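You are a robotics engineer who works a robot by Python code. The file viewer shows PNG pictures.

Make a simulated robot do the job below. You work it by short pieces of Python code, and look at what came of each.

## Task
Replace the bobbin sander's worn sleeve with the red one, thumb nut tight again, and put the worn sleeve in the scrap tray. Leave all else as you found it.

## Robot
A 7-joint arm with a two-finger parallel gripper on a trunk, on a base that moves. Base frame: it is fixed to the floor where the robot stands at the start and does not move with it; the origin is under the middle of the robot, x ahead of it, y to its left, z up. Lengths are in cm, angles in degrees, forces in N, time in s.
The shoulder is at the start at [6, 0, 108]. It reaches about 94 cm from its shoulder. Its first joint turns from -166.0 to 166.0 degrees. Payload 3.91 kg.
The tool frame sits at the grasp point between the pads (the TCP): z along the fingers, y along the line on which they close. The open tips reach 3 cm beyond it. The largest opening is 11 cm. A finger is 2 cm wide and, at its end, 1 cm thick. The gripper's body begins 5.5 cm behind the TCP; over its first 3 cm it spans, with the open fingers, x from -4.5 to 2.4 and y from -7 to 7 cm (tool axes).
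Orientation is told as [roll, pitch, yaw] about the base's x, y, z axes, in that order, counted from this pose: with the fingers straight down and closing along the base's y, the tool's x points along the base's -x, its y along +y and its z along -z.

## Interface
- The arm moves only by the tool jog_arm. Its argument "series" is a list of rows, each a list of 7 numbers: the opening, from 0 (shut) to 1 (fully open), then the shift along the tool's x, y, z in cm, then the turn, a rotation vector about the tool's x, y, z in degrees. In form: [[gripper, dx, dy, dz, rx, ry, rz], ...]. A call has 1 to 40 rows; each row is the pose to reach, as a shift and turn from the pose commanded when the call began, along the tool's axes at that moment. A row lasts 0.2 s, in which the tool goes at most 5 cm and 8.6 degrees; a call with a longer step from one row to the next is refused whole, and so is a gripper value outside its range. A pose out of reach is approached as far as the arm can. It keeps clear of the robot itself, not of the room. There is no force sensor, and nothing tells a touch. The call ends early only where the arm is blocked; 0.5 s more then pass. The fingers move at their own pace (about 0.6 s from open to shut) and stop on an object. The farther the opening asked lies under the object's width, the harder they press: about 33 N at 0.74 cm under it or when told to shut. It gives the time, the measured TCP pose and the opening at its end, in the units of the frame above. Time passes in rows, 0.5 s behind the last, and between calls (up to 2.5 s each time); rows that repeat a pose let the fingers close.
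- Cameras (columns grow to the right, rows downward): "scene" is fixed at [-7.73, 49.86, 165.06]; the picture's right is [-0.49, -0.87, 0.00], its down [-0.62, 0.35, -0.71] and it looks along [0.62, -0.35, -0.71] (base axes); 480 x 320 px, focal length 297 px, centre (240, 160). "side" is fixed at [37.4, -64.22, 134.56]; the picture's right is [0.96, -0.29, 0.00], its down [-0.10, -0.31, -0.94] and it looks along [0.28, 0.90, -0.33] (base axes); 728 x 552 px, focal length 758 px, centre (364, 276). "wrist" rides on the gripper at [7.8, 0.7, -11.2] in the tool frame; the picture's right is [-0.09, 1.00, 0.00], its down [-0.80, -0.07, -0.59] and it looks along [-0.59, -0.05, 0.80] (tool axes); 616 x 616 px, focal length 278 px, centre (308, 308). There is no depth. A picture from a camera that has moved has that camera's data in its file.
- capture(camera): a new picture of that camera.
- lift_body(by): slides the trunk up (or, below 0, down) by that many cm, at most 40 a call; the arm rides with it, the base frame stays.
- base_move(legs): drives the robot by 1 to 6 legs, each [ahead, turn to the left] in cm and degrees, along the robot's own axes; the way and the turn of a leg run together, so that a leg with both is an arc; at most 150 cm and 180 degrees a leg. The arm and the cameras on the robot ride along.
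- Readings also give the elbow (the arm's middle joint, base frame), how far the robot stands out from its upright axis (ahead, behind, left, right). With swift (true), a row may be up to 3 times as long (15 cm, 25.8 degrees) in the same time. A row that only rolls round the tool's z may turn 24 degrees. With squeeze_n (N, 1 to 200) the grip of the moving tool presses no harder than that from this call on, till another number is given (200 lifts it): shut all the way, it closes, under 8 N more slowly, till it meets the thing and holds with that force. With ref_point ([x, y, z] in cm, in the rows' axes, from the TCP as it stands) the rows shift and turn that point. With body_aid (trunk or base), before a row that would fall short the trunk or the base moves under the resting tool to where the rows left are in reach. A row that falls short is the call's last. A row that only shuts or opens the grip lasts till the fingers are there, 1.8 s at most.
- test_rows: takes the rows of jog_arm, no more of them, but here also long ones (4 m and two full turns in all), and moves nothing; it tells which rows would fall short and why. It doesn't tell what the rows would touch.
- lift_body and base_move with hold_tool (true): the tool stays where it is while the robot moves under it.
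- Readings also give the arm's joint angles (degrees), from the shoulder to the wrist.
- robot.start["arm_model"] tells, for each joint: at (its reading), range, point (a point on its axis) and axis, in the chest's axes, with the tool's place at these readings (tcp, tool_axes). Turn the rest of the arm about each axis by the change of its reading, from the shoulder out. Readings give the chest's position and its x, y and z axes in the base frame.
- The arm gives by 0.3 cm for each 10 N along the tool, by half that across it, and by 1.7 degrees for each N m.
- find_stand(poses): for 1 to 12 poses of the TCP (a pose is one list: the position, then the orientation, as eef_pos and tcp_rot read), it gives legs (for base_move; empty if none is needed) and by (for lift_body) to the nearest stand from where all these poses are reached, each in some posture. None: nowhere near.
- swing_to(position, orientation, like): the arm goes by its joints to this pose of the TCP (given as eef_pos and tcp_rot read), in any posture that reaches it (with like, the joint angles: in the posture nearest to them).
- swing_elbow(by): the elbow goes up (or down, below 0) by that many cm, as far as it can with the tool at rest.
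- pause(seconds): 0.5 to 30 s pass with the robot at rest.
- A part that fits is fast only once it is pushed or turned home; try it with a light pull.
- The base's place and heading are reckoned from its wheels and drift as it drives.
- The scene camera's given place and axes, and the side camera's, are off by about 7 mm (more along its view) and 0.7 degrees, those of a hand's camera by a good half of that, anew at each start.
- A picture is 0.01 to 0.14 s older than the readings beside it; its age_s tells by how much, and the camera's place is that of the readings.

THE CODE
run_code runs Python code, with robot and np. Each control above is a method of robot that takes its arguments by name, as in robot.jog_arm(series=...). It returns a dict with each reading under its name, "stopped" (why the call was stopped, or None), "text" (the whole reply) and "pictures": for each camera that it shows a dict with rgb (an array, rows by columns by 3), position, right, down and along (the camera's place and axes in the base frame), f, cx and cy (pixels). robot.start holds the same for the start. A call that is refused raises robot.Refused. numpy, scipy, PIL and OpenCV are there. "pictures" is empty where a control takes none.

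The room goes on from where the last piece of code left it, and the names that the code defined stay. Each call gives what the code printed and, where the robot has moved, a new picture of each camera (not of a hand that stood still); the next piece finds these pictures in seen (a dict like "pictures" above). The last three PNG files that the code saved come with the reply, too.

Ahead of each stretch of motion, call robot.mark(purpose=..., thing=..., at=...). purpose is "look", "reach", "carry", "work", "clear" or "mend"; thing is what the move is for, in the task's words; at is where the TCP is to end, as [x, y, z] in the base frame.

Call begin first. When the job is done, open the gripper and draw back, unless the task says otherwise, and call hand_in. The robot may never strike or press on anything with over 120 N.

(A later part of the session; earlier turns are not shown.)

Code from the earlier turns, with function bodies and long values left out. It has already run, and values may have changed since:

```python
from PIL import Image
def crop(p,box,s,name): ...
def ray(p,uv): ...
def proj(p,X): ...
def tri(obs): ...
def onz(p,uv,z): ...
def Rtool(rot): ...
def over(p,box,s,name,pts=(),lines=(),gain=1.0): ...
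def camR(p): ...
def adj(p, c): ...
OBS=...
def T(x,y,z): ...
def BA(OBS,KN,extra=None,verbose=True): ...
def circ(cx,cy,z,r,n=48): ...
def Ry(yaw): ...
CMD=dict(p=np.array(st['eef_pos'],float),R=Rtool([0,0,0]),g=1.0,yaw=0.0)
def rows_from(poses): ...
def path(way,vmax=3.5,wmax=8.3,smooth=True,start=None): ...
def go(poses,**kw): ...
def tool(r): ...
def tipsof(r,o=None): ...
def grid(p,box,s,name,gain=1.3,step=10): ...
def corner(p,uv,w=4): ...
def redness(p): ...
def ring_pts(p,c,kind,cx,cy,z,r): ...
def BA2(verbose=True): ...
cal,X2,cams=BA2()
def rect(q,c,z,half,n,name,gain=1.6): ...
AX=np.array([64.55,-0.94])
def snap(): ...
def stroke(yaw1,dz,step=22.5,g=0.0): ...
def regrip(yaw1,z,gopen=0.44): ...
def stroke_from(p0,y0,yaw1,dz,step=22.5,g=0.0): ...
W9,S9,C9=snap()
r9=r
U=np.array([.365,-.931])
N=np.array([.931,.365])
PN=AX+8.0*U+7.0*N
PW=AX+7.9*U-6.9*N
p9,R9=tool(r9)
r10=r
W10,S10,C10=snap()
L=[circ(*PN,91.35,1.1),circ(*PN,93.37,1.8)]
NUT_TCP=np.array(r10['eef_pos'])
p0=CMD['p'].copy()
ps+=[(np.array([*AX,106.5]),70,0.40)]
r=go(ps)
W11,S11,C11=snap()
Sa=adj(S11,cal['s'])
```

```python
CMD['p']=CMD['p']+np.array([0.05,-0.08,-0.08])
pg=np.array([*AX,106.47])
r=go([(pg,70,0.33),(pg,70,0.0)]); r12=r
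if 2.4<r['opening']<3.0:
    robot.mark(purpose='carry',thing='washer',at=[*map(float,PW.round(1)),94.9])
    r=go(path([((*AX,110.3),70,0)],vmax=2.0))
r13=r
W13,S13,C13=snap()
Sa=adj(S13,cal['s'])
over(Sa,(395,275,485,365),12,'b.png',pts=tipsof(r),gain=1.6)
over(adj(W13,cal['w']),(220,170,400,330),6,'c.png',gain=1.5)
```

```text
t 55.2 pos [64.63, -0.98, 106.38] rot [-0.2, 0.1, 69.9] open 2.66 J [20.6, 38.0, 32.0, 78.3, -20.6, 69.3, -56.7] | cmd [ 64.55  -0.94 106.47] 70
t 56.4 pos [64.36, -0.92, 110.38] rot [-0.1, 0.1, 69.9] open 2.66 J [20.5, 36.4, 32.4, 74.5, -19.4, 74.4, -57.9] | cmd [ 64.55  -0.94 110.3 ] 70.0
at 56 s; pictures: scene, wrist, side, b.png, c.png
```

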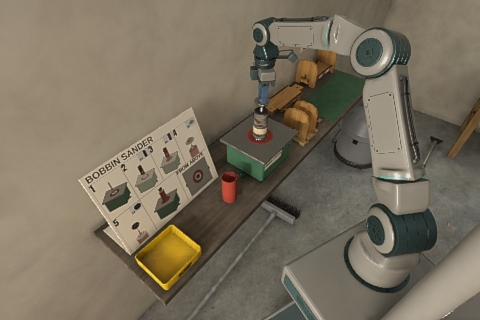

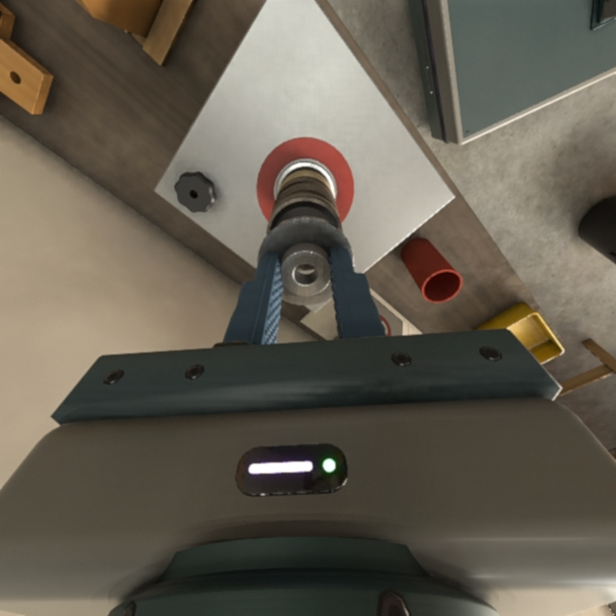

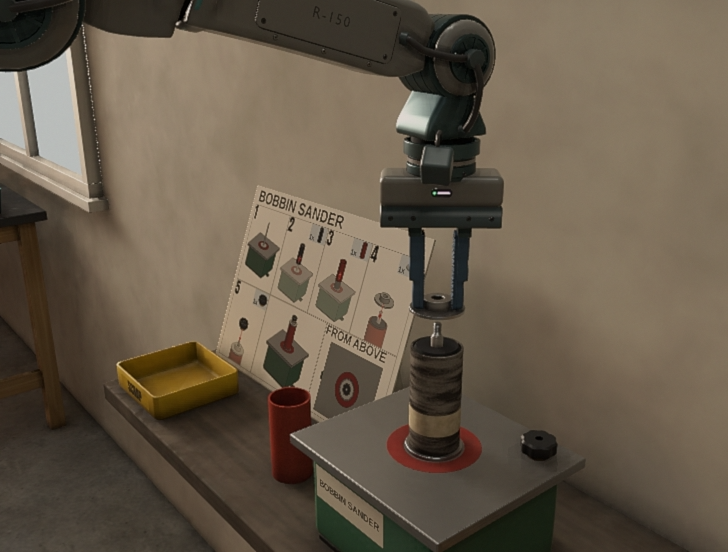

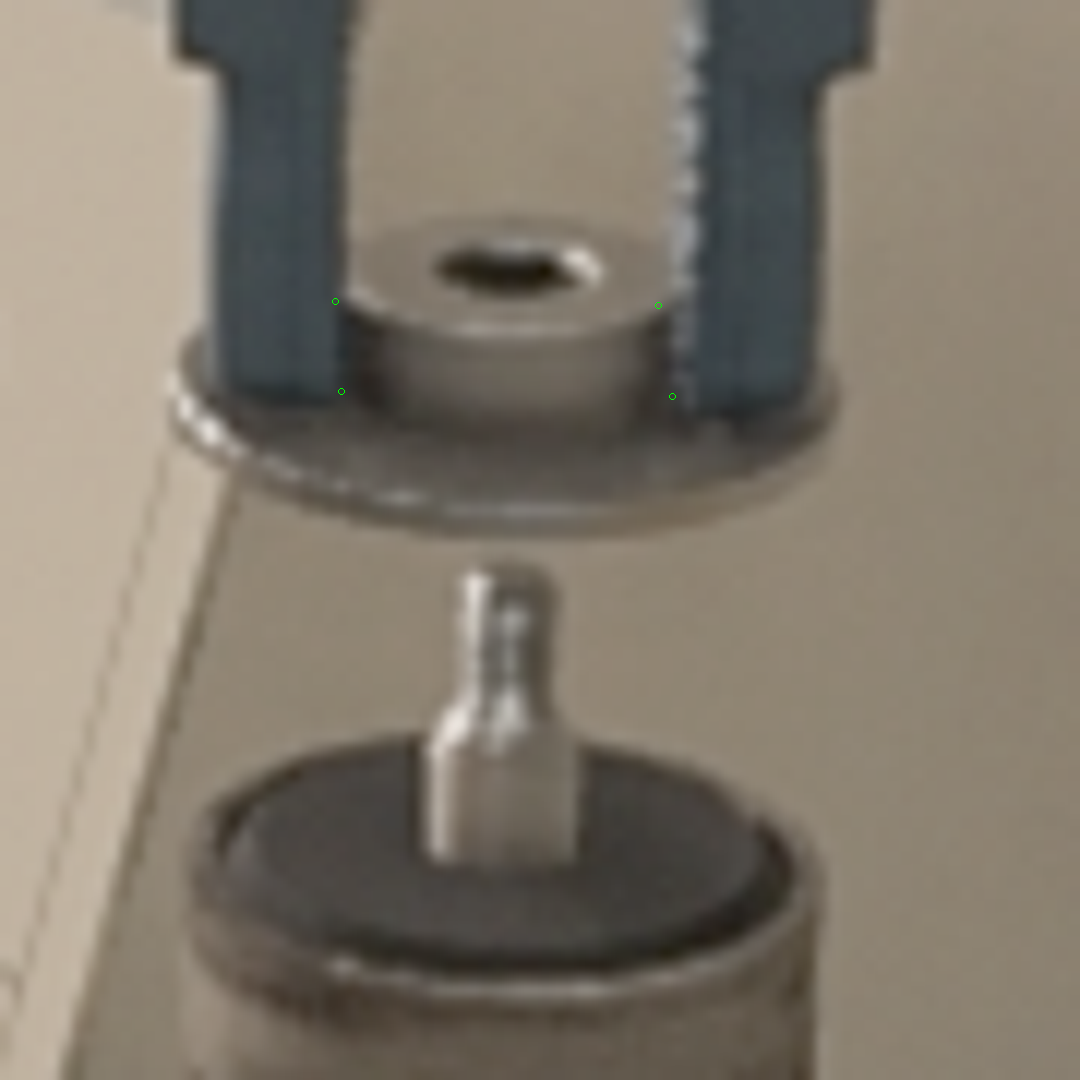

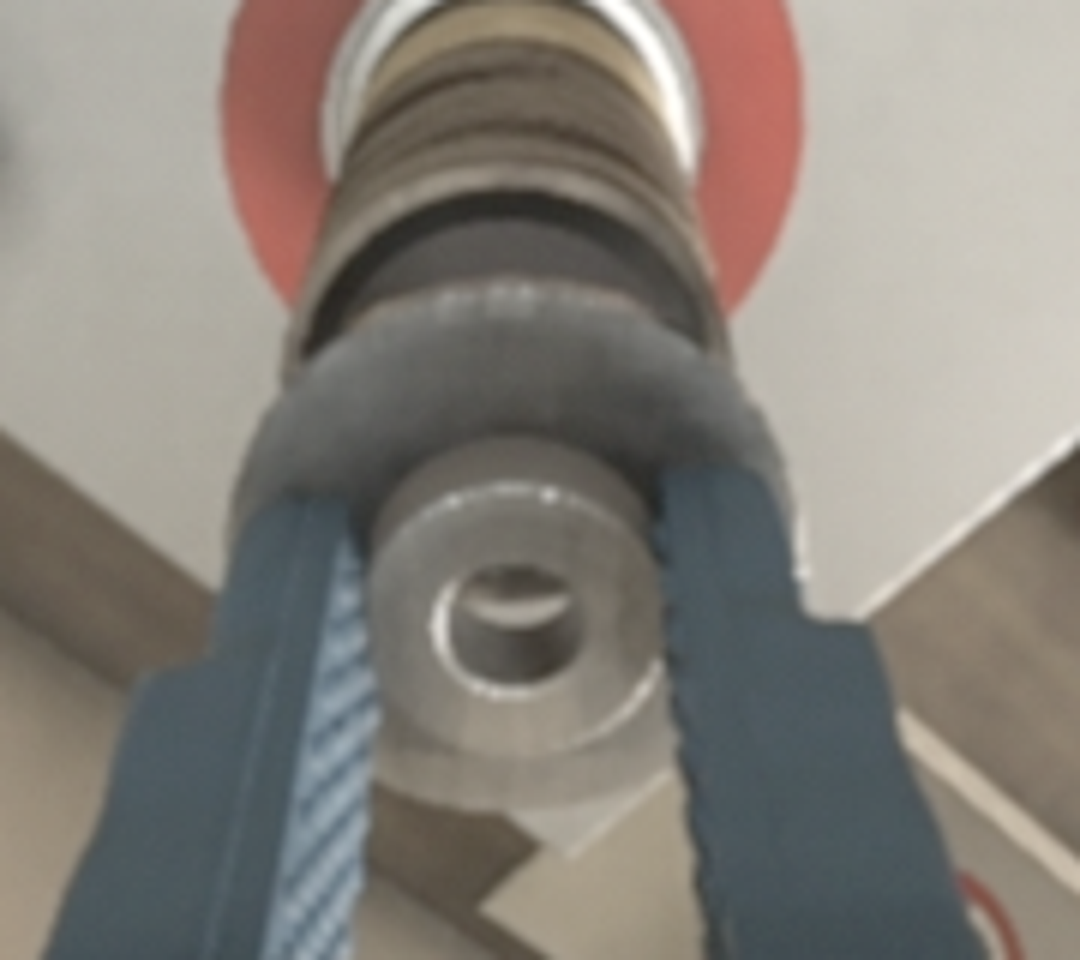

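```python
ps=path([((*PW,110.3),70,0),((*PW,96.0),70,0)],vmax=3.0)
ps+=[(np.array([*PW,95.25]),70,0),(np.array([*PW,94.83]),70,0)]
r=go(ps); r14=r
W14,S14,C14=snap()
Sa=adj(S14,cal['s'])
over(Sa,(395,440,505,550),9,'a.png',lines=[circ(*PW,91.35,2.75)],gain=1.6)
over(Sa,(370,280,520,480),5,'b.png',gain=1.6)
```

```text
t 59.3 pos [60.82, -10.74, 94.89] rot [-0.2, 0.1, 69.9] open 2.66 J [30.4, 42.2, 28.5, 91.4, -24.0, 52.4, -63.2] | cmd [ 61.01 -10.81  94.83] 70
at 59 s; pictures: scene, wrist, side, a.png, b.png
```

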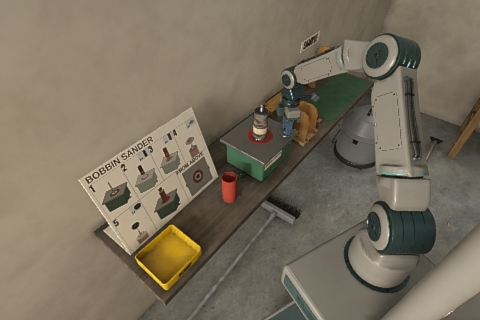

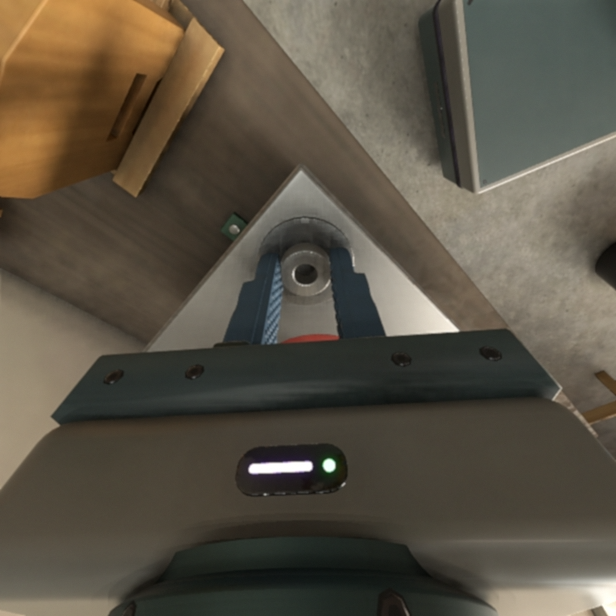

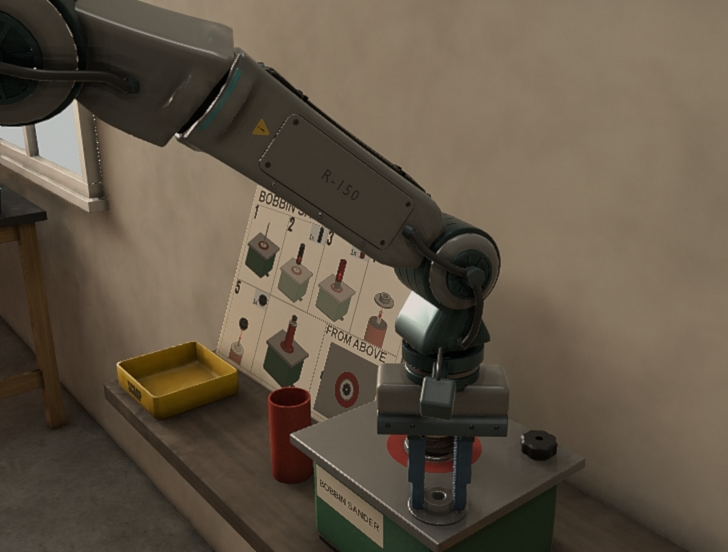

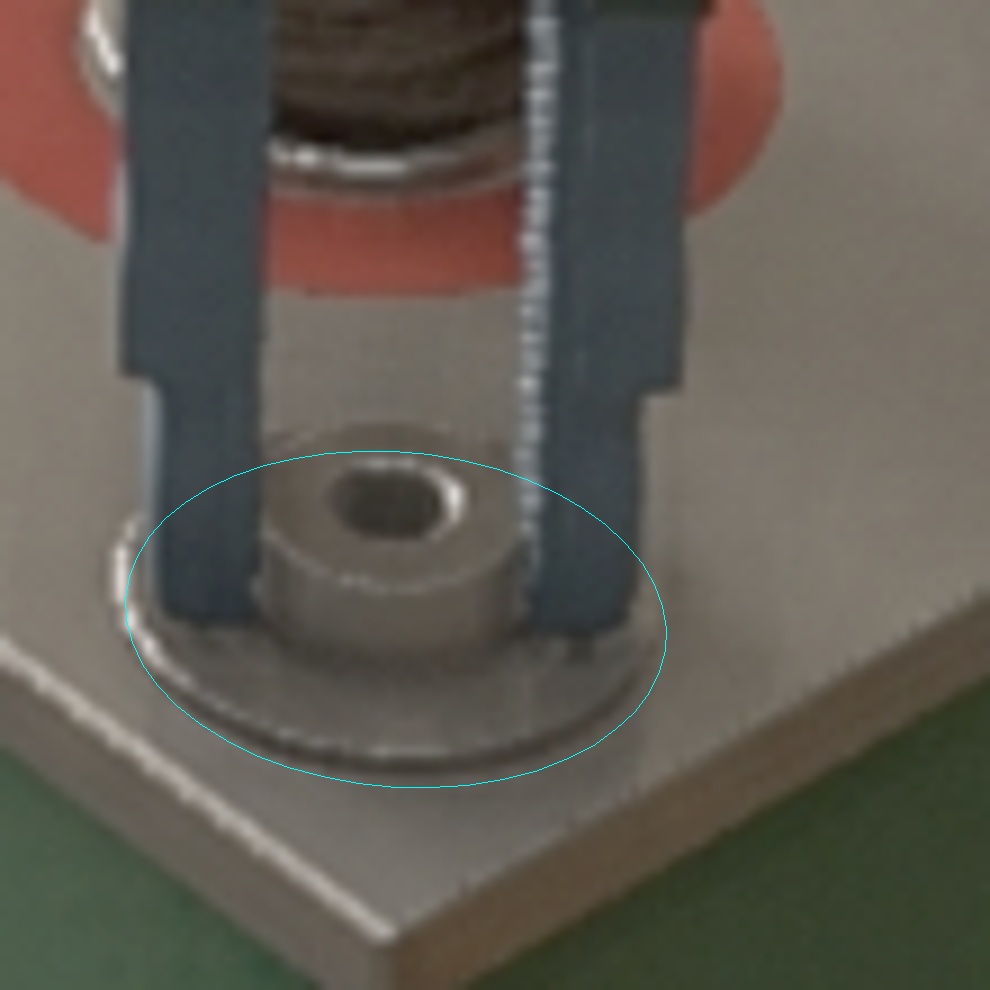

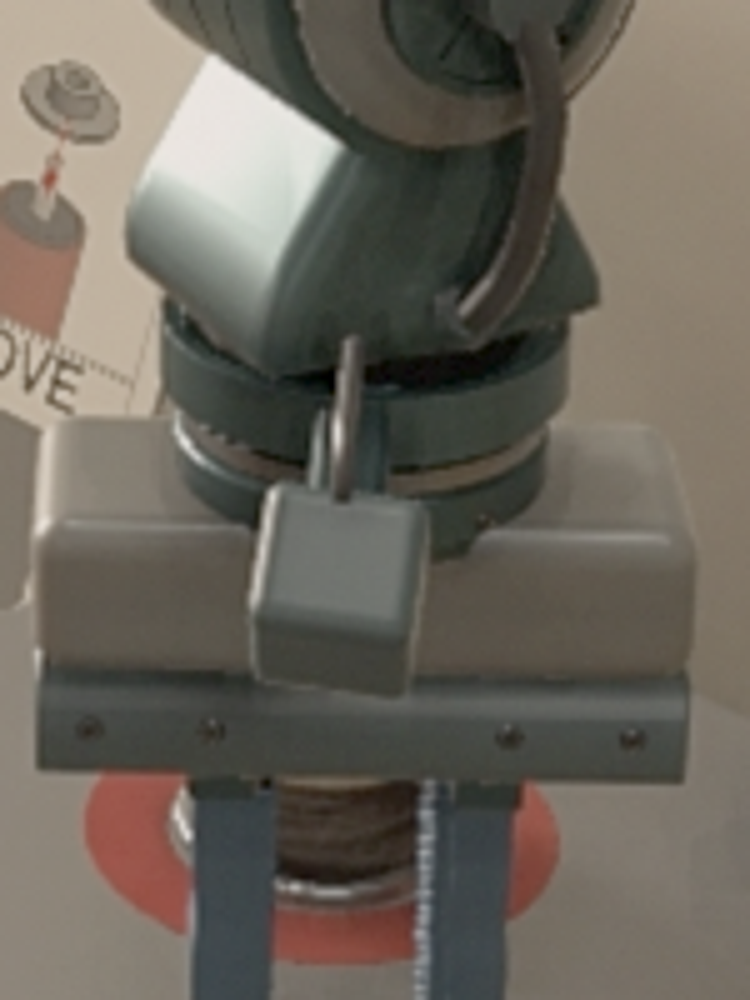

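```python
CMD['p']=CMD['p']+np.array([-0.12,0.04,0.05]); WASH_TCP=CMD['p'].copy()
robot.mark(purpose='reach',thing='worn sleeve',at=[64.55,-0.94,101.3])
p0=CMD['p'].copy()
ps=[(p0,70,0.38)]
ps+=path([((p0[0],p0[1],98),70,0.5),((p0[0],p0[1],102.3),70,0.72),((*AX,101.3),70,0.72)],vmax=3.0,start=(p0,70,0.38))
for p in ps: print(np.round(p[0],2),round(p[2],2))
r=go(ps); r15=r
W15,S15,C15=snap()
Sa=adj(S15,cal['s'])
over(Sa,(380,290,500,530),4.5,'a.png',pts=tipsof(r),gain=1.6)
over(adj(W15,cal['w']),(200,190,420,360),5,'c.png',lines=[circ(*AX,102.93,2.6)],gain=1.5)
```

```text
[ 60.89 -10.77  94.88] 0.38
[ 60.89 -10.77  95.89] 0.42
[ 60.89 -10.77  98.47] 0.53
[ 60.91 -10.71 101.09] 0.66
[ 61.43  -9.31 102.14] 0.72
[ 62.37  -6.8  101.9 ] 0.72
[ 63.3   -4.29 101.64] 0.72
[ 64.2   -1.89 101.4 ] 0.72
[ 64.55  -0.94 101.3 ] 0.72
t 61.7 pos [64.45, -0.98, 101.28] rot [0.0, 0.2, 69.8] open 7.96 J [19.9, 40.9, 30.0, 82.0, -21.6, 62.9, -55.9] | cmd [ 64.55  -0.94 101.3 ] 70.0
at 62 s; pictures: scene, wrist, side, a.png, c.png
```

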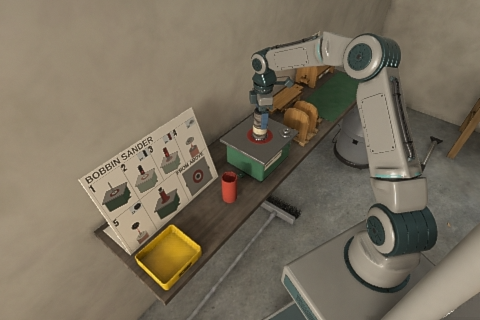

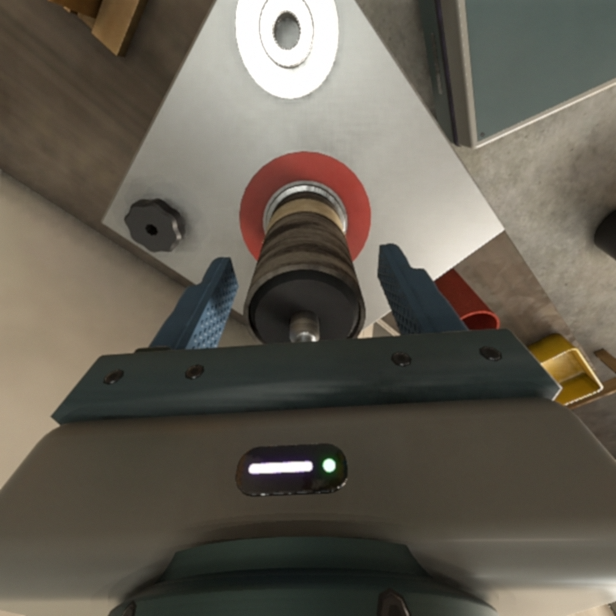

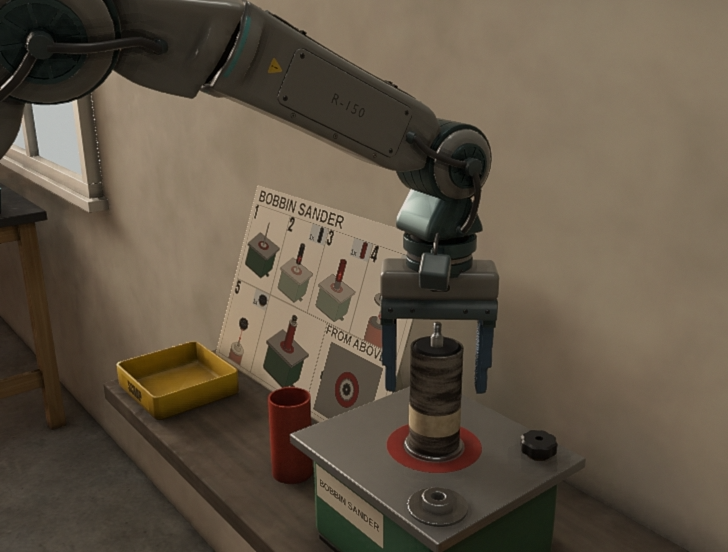

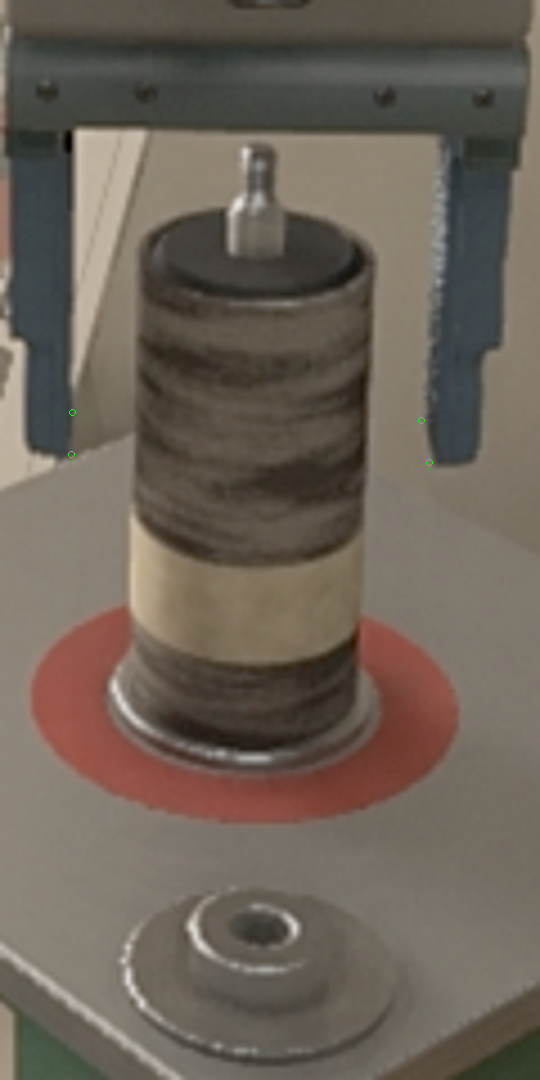

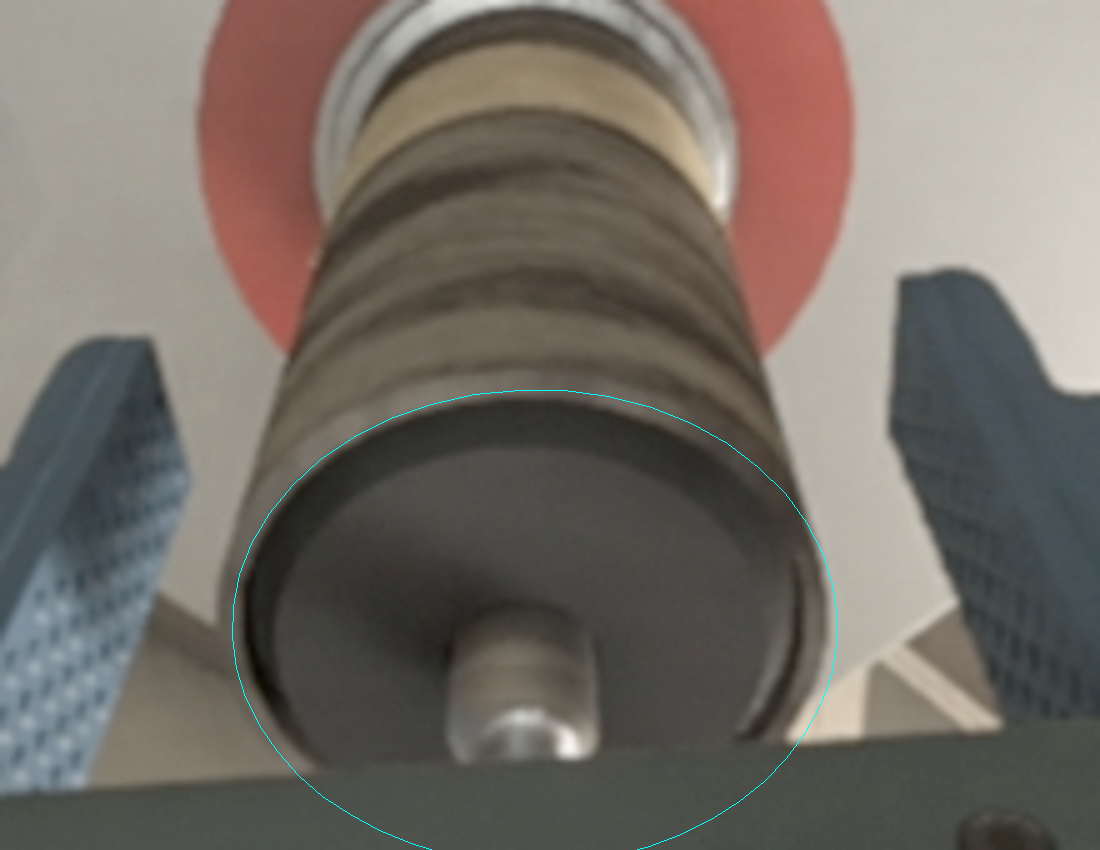

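```python
r=go([(CMD['p'].copy(),70,0.0)]); r16=r
W16,S16,C16=snap()
robot.mark(purpose='work',thing='worn sleeve',at=[64.55,-0.94,116.5])
r=go(path([((*AX,105.3),70,0)],vmax=1.2)); r17=r
W17,S17,C17=snap()
over(adj(S17,cal['s']),(380,260,500,480),4.5,'a.png',gain=1.6)
over(adj(W17,cal['w']),(200,150,420,360),5,'c.png',gain=1.5)
```

```text
t 62.8 pos [64.5, -0.95, 101.27] rot [0.0, 0.2, 69.8] open 5.08 J [19.8, 41.0, 29.9, 81.9, -21.6, 63.0, -55.9] | cmd [ 64.55  -0.94 101.3 ] 70
t 64.7 pos [64.67, -1.11, 105.1] rot [0.0, 0.0, 70.0] open 4.76 J [20.0, 38.7, 30.7, 79.0, -20.2, 67.9, -57.2] | cmd [ 64.55  -0.94 105.3 ] 70.0
at 65 s; pictures: scene, wrist, side, a.png, c.png
```

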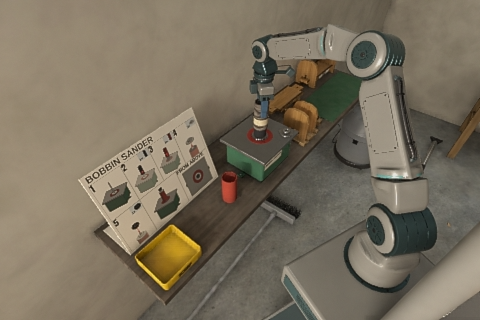

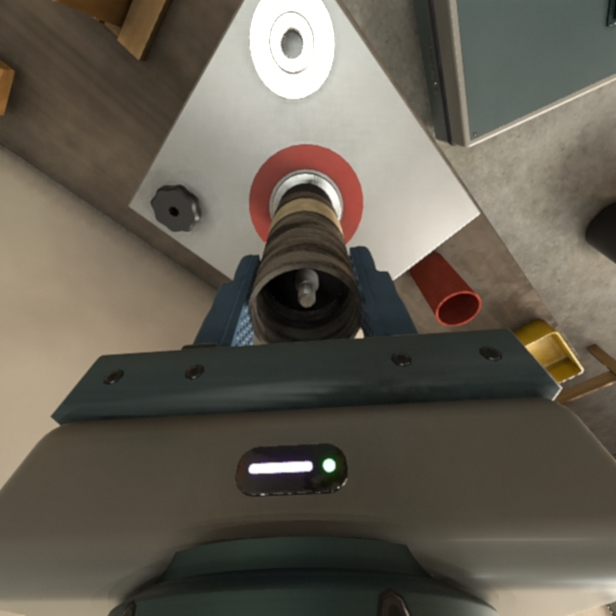

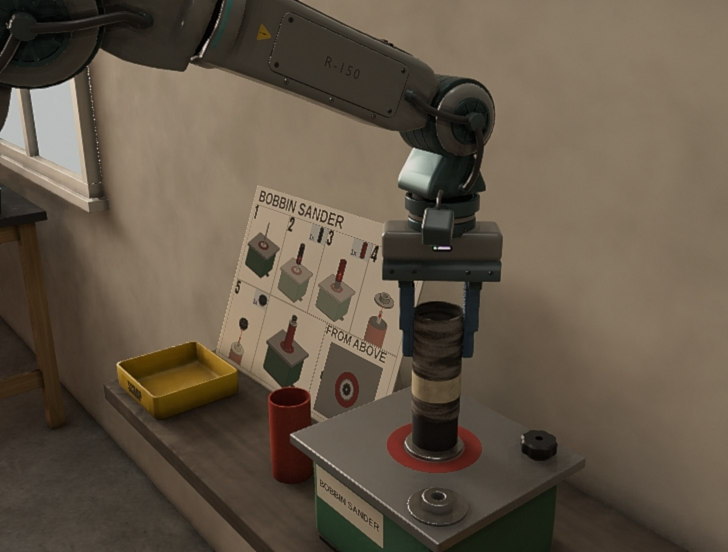

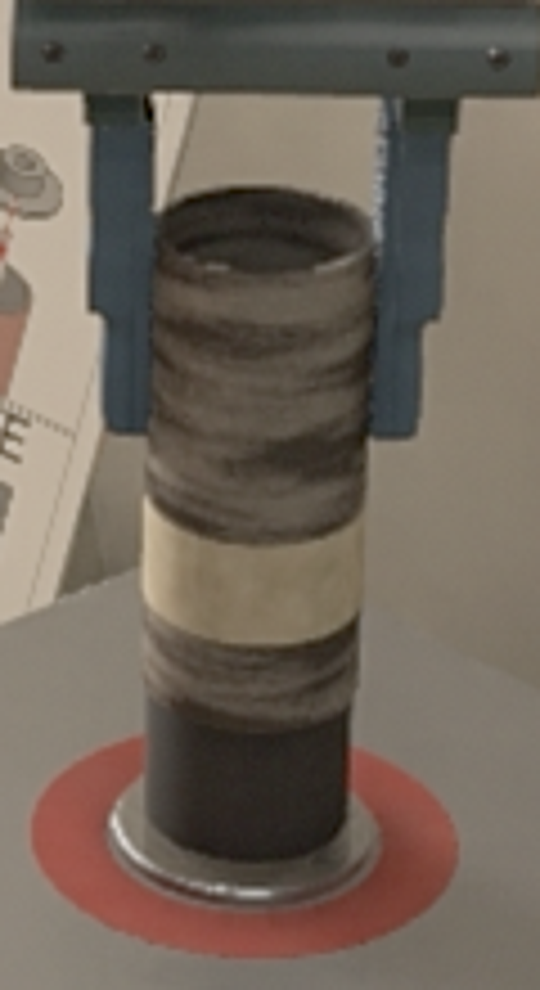

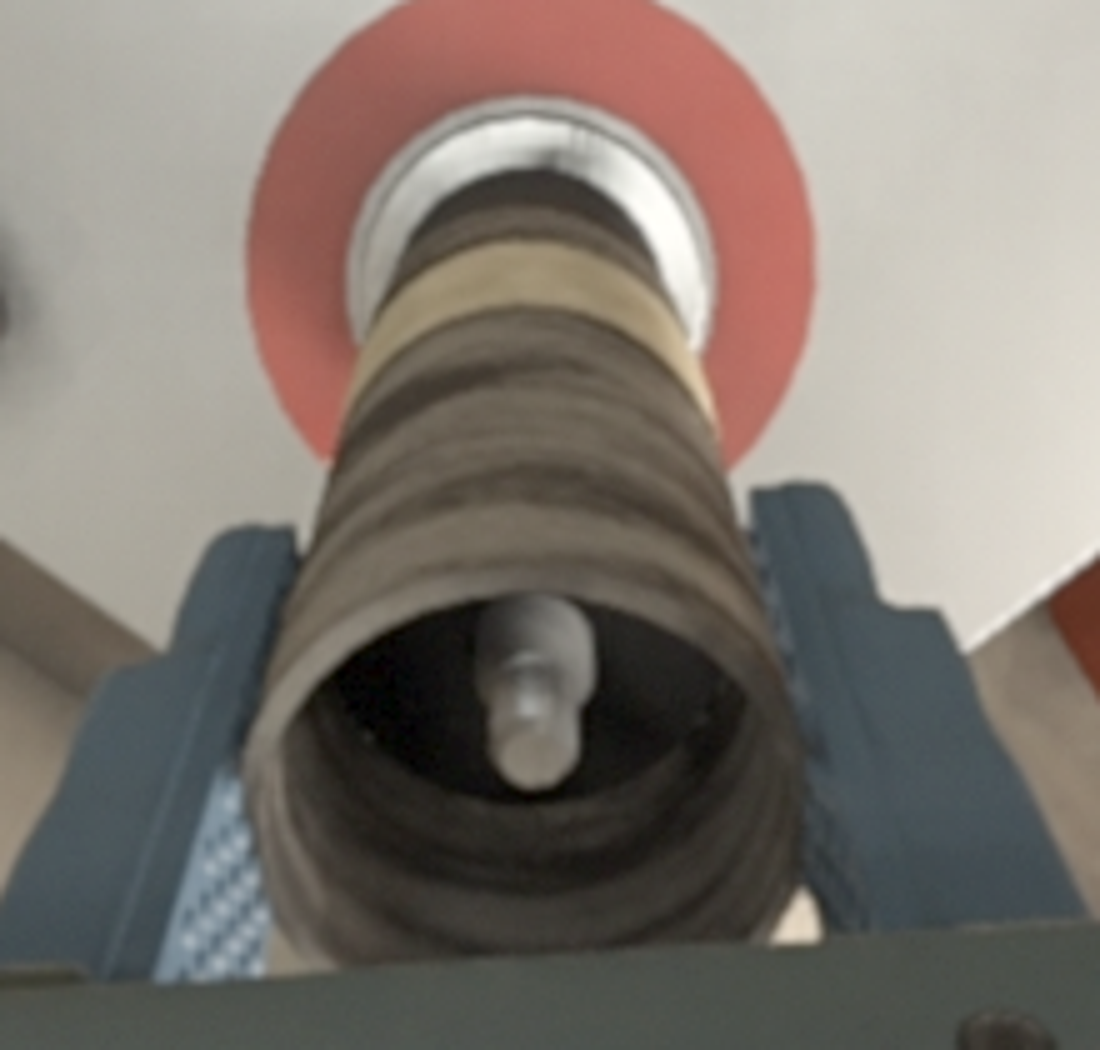

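```python
r=go(path([((*AX,116.5),70,0)],vmax=1.8),squeeze_n=12); r18=r
W18,S18,C18=snap()
over(adj(S18,cal['s']),(380,160,500,480),3.4,'a.png',gain=1.6)
over(adj(W18,cal['w']),(200,150,420,360),5,'c.png',gain=1.5)
over(adj(S18,cal['s']),(395,285,485,375),12,'b.png',lines=[circ(*AX,102.93,2.1),circ(*AX,102.7,2.3)],gain=1.6)
```

```text
t 66.8 pos [64.57, -0.93, 116.38] rot [0.1, 0.0, 70.0] open 4.81 J [19.7, 35.3, 33.4, 66.0, -18.7, 83.9, -59.3] | cmd [ 64.55  -0.94 116.5 ] 70.0
at 67 s; pictures: scene, wrist, side, a.png, c.png, b.png
```

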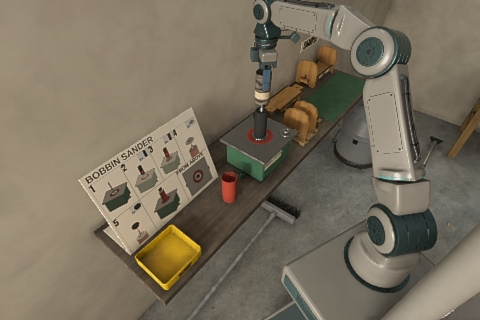

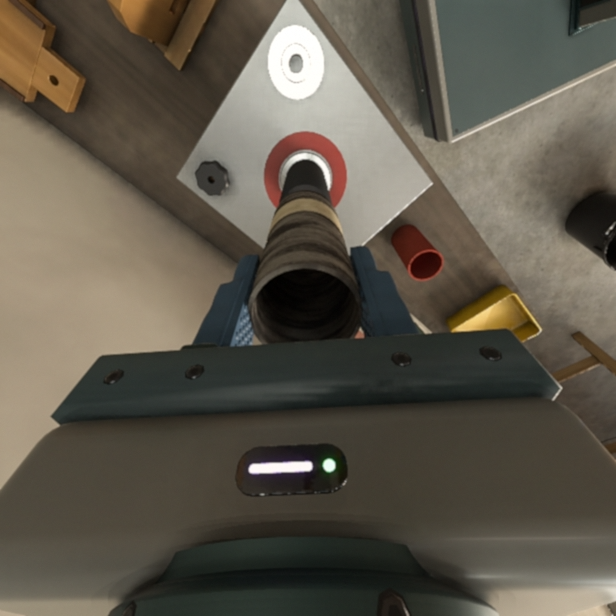

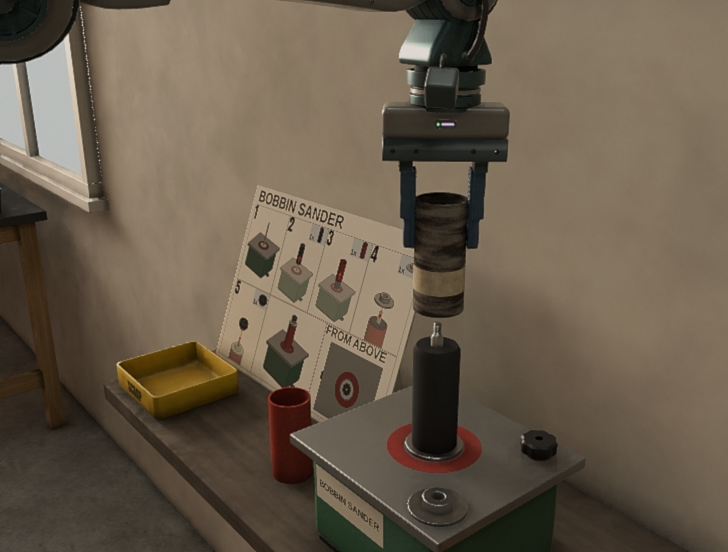

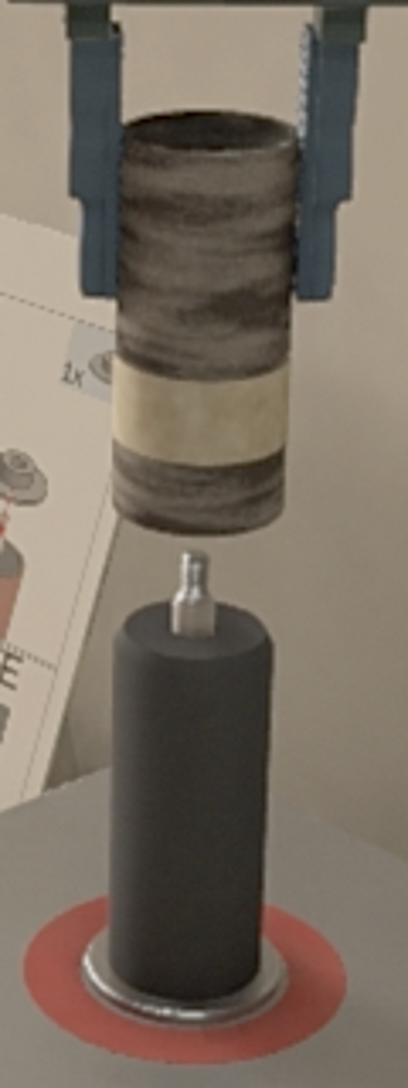

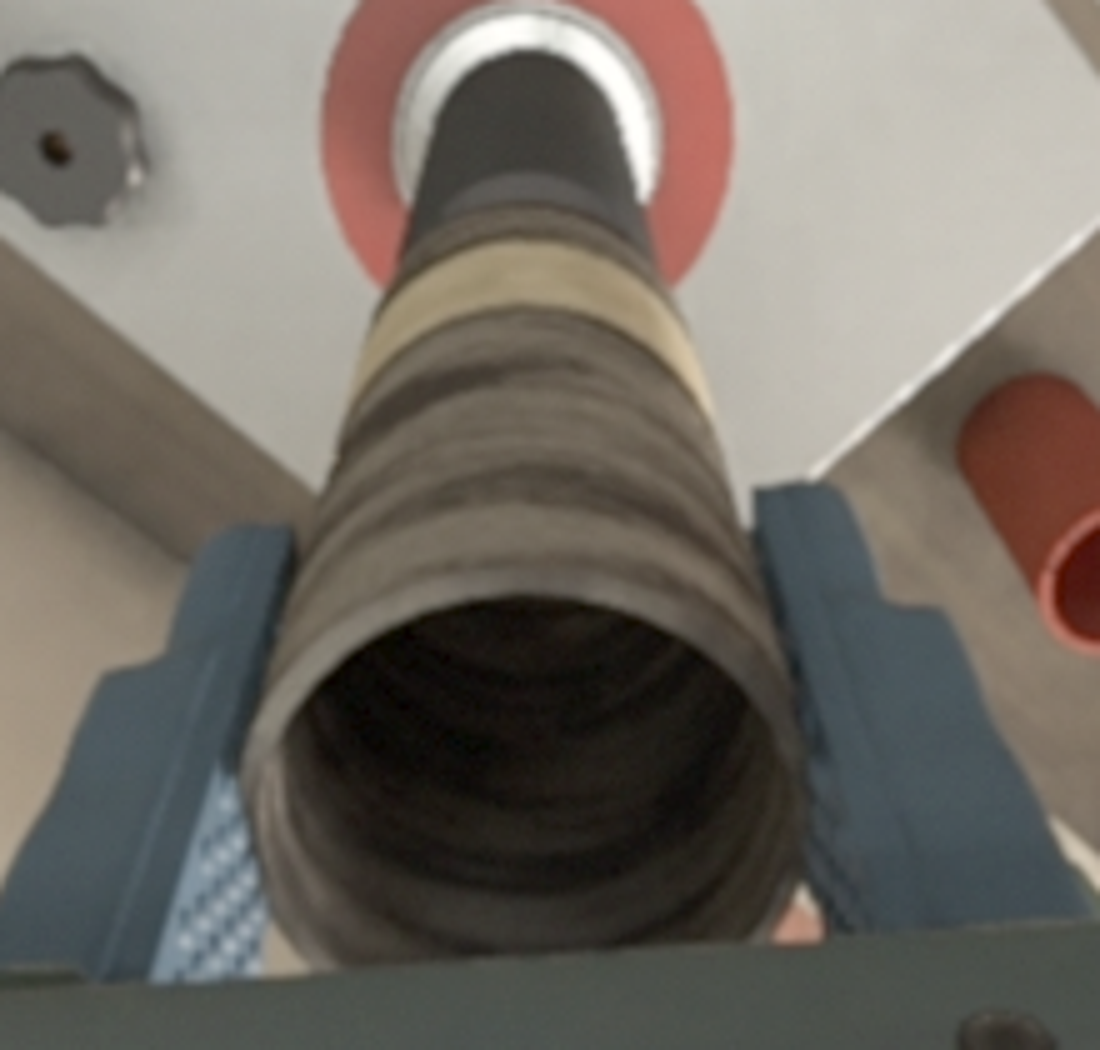

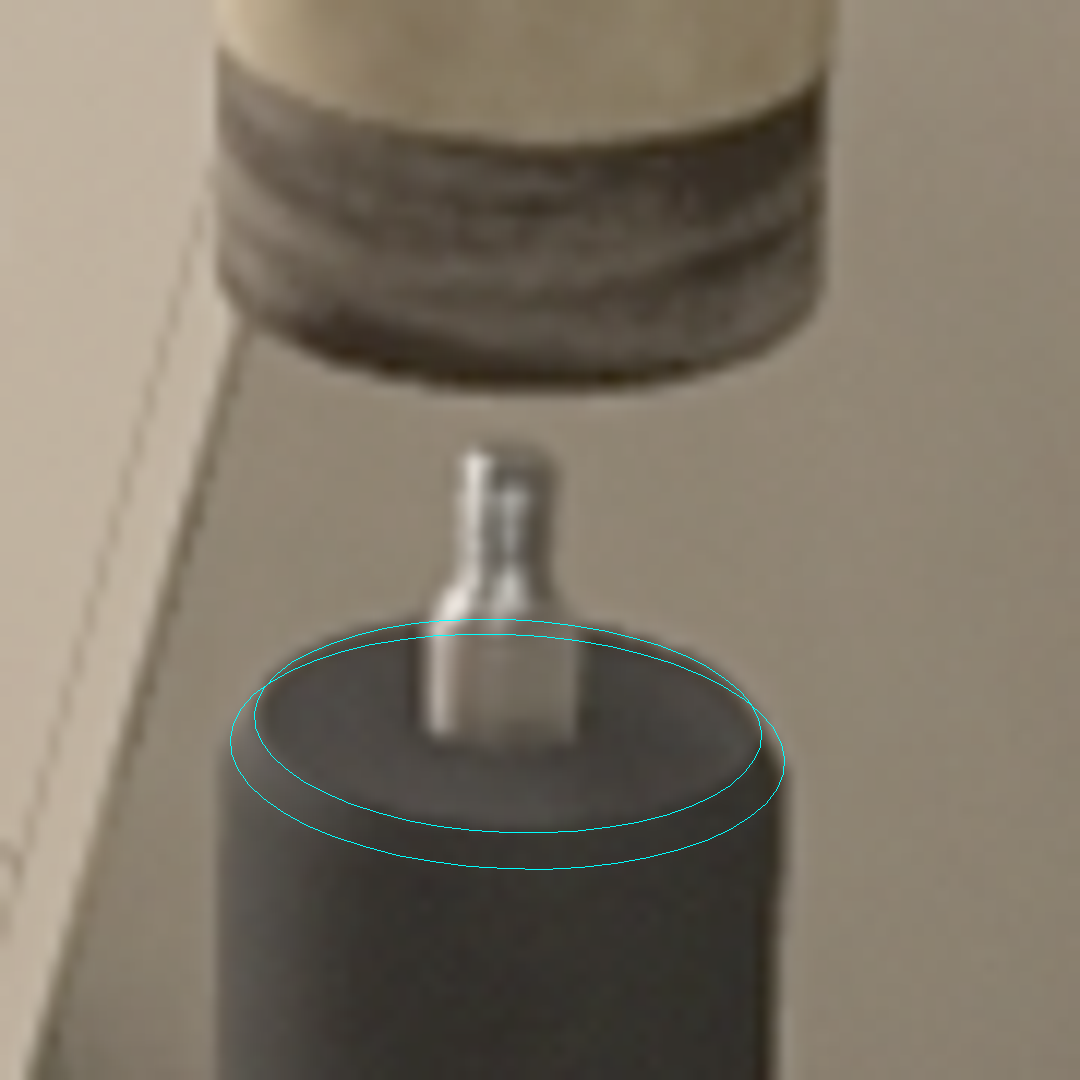

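```python
ims=[]
for Wk,rk in((W15,r15),(W16,r16),(W17,r17),(W18,r18)):
    q=adj(Wk,cal['w']); p,Rr=tool(rk)
    rect(q,p,p[2]+1.63,3.5,500,'t.png'); ims.append(np.array(Image.open('t.png')))
Image.fromarray(np.vstack([np.hstack(ims[:2]),np.hstack(ims[2:])])).save('a.png')
ims=[np.array(Image.fromarray(c['rgb']).crop((240,60,285,150)).resize((450,900),Image.BICUBIC)) for c in (C13,C17,C18)]
Image.fromarray(np.hstack(ims)).save('b.png')
ims=[np.array(Image.fromarray(c['rgb']).crop((395,290,485,470)).resize((450,900),Image.BICUBIC)) for c in (S15,S16,S17)]
Image.fromarray(np.clip((np.hstack(ims)/255.)**(1/1.6)*255,0,255).astype(np.uint8)).save('c.png')
import os; os.remove('t.png')
```

```text
at 67 s; pictures: a.png, b.png, c.png
```

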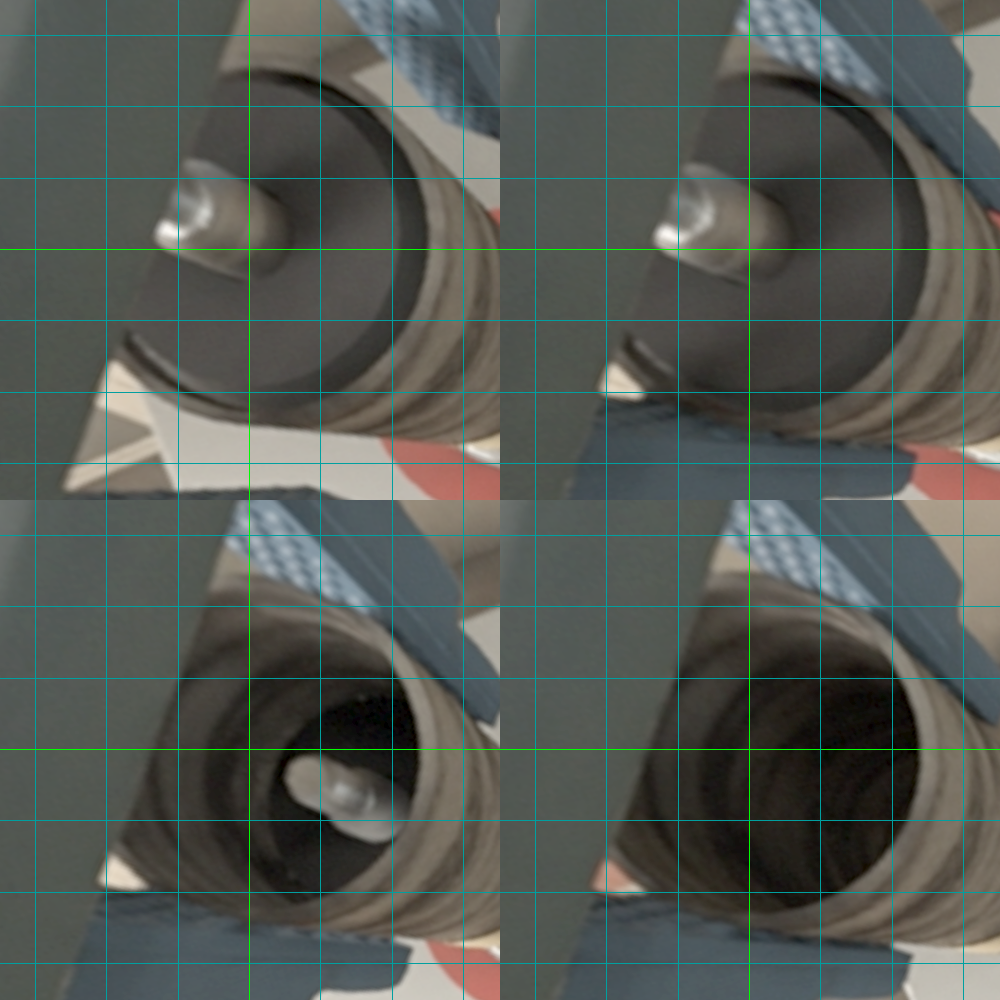

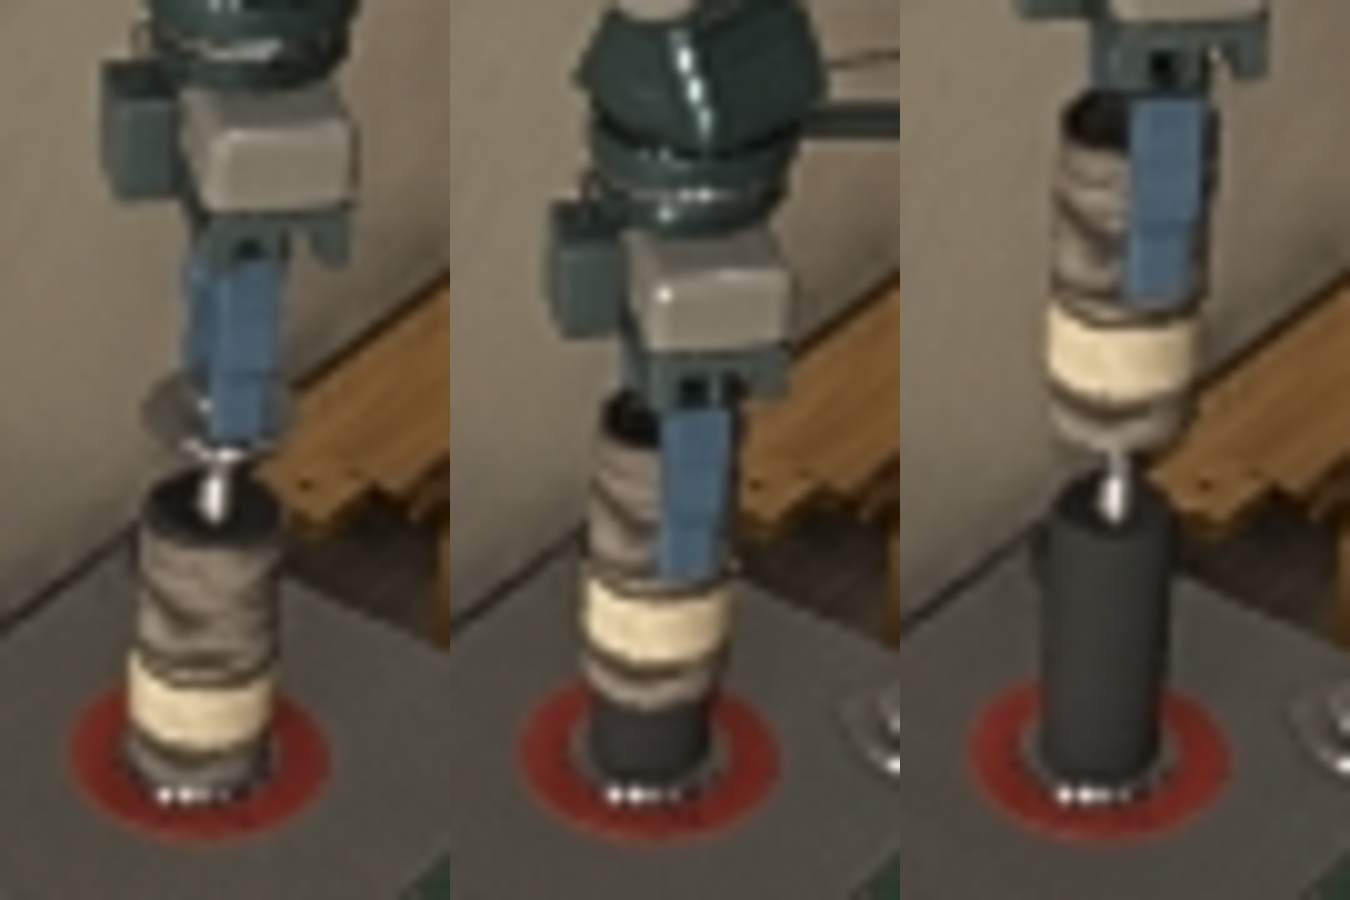

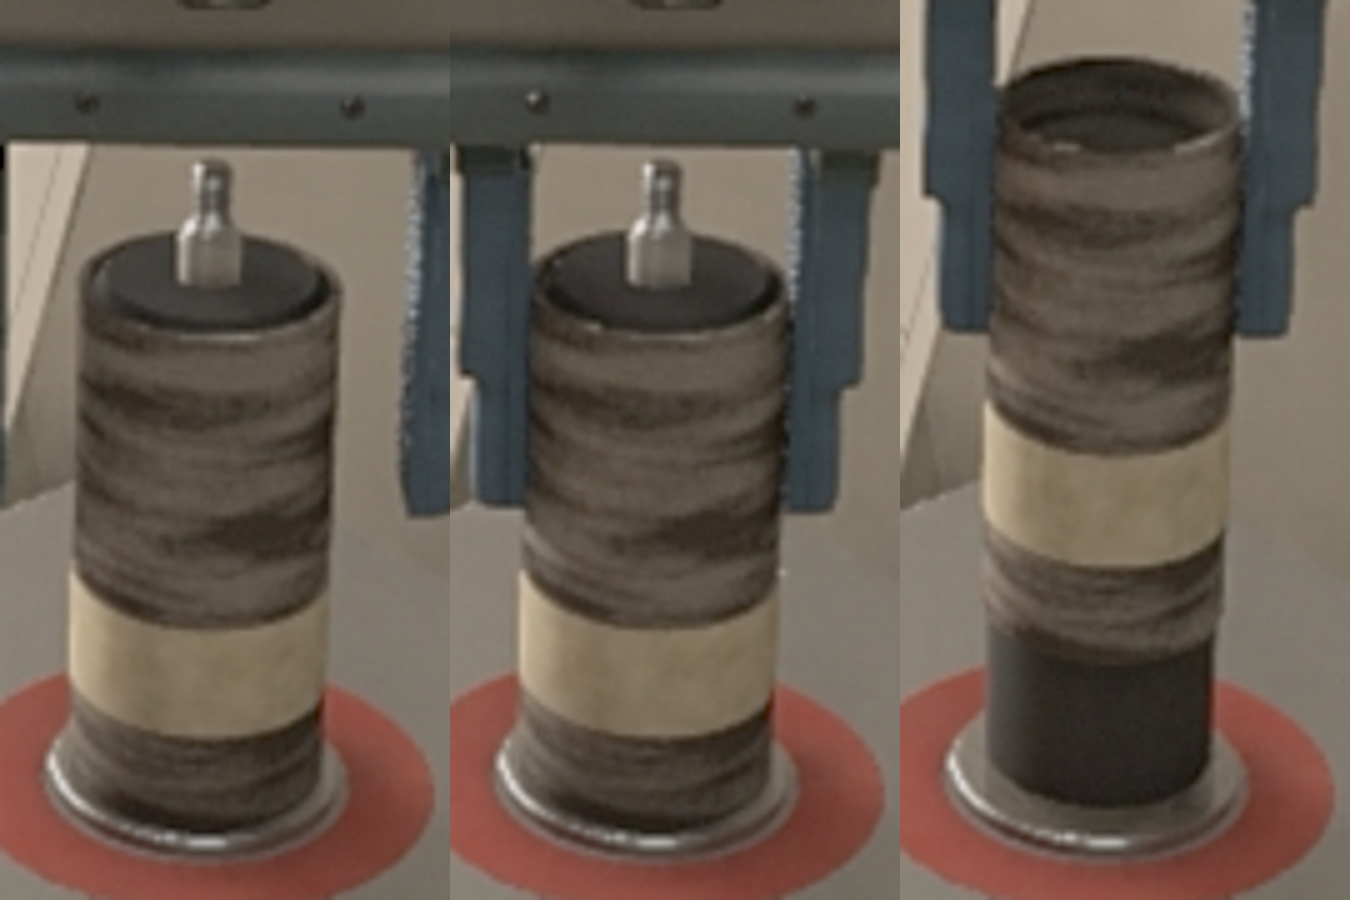

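```python
Sa=adj(S18,cal['s']);Ca=adj(C18,cal['c']);Wa=adj(W18,cal['w'])
tr={}
for n in('trayFL','trayBL','trayBR','trayFR'):
    tr[n]=tri([(adj(p,cal[k]),uv) for k,p,uv in OBS[n]])[0]; print(n,tr[n].round(2))
TC=np.mean(list(tr.values()),0); print(TC)
RX=X2['red']
over(Sa,(250,375,330,495),8,'c.png',lines=[circ(*RX[:2],RX[2],2.6),circ(*RX[:2],RX[2],2.38),circ(*RX[:2],77.8,2.6)],gain=1.7)
over(Wa,(380,210,560,350),6,'a.png',lines=[circ(*RX[:2],RX[2],2.6),circ(*RX[:2],RX[2],2.38),circ(*RX[:2],77.8,2.6)],pts=list(tr.values()),gain=1.3)
over(Sa,(100,330,260,430),7,'b.png',lines=[[tr[n]*[1,1,0]+[0,0,z] for n in('trayFL','trayBL','trayBR','trayFR','trayFL')] for z in(TC[2],77.8)]+[circ(*TC[:2],78.1,2.6)],gain=1.5)
```

```text
trayFL [31.7  50.22 81.69]
trayBL [44.57 55.48 81.26]
trayBR [49.58 41.95 81.75]
trayFR [37.18 36.78 81.84]
[40.75630582 46.10595145 81.63624662]
at 67 s; pictures: c.png, a.png, b.png
```

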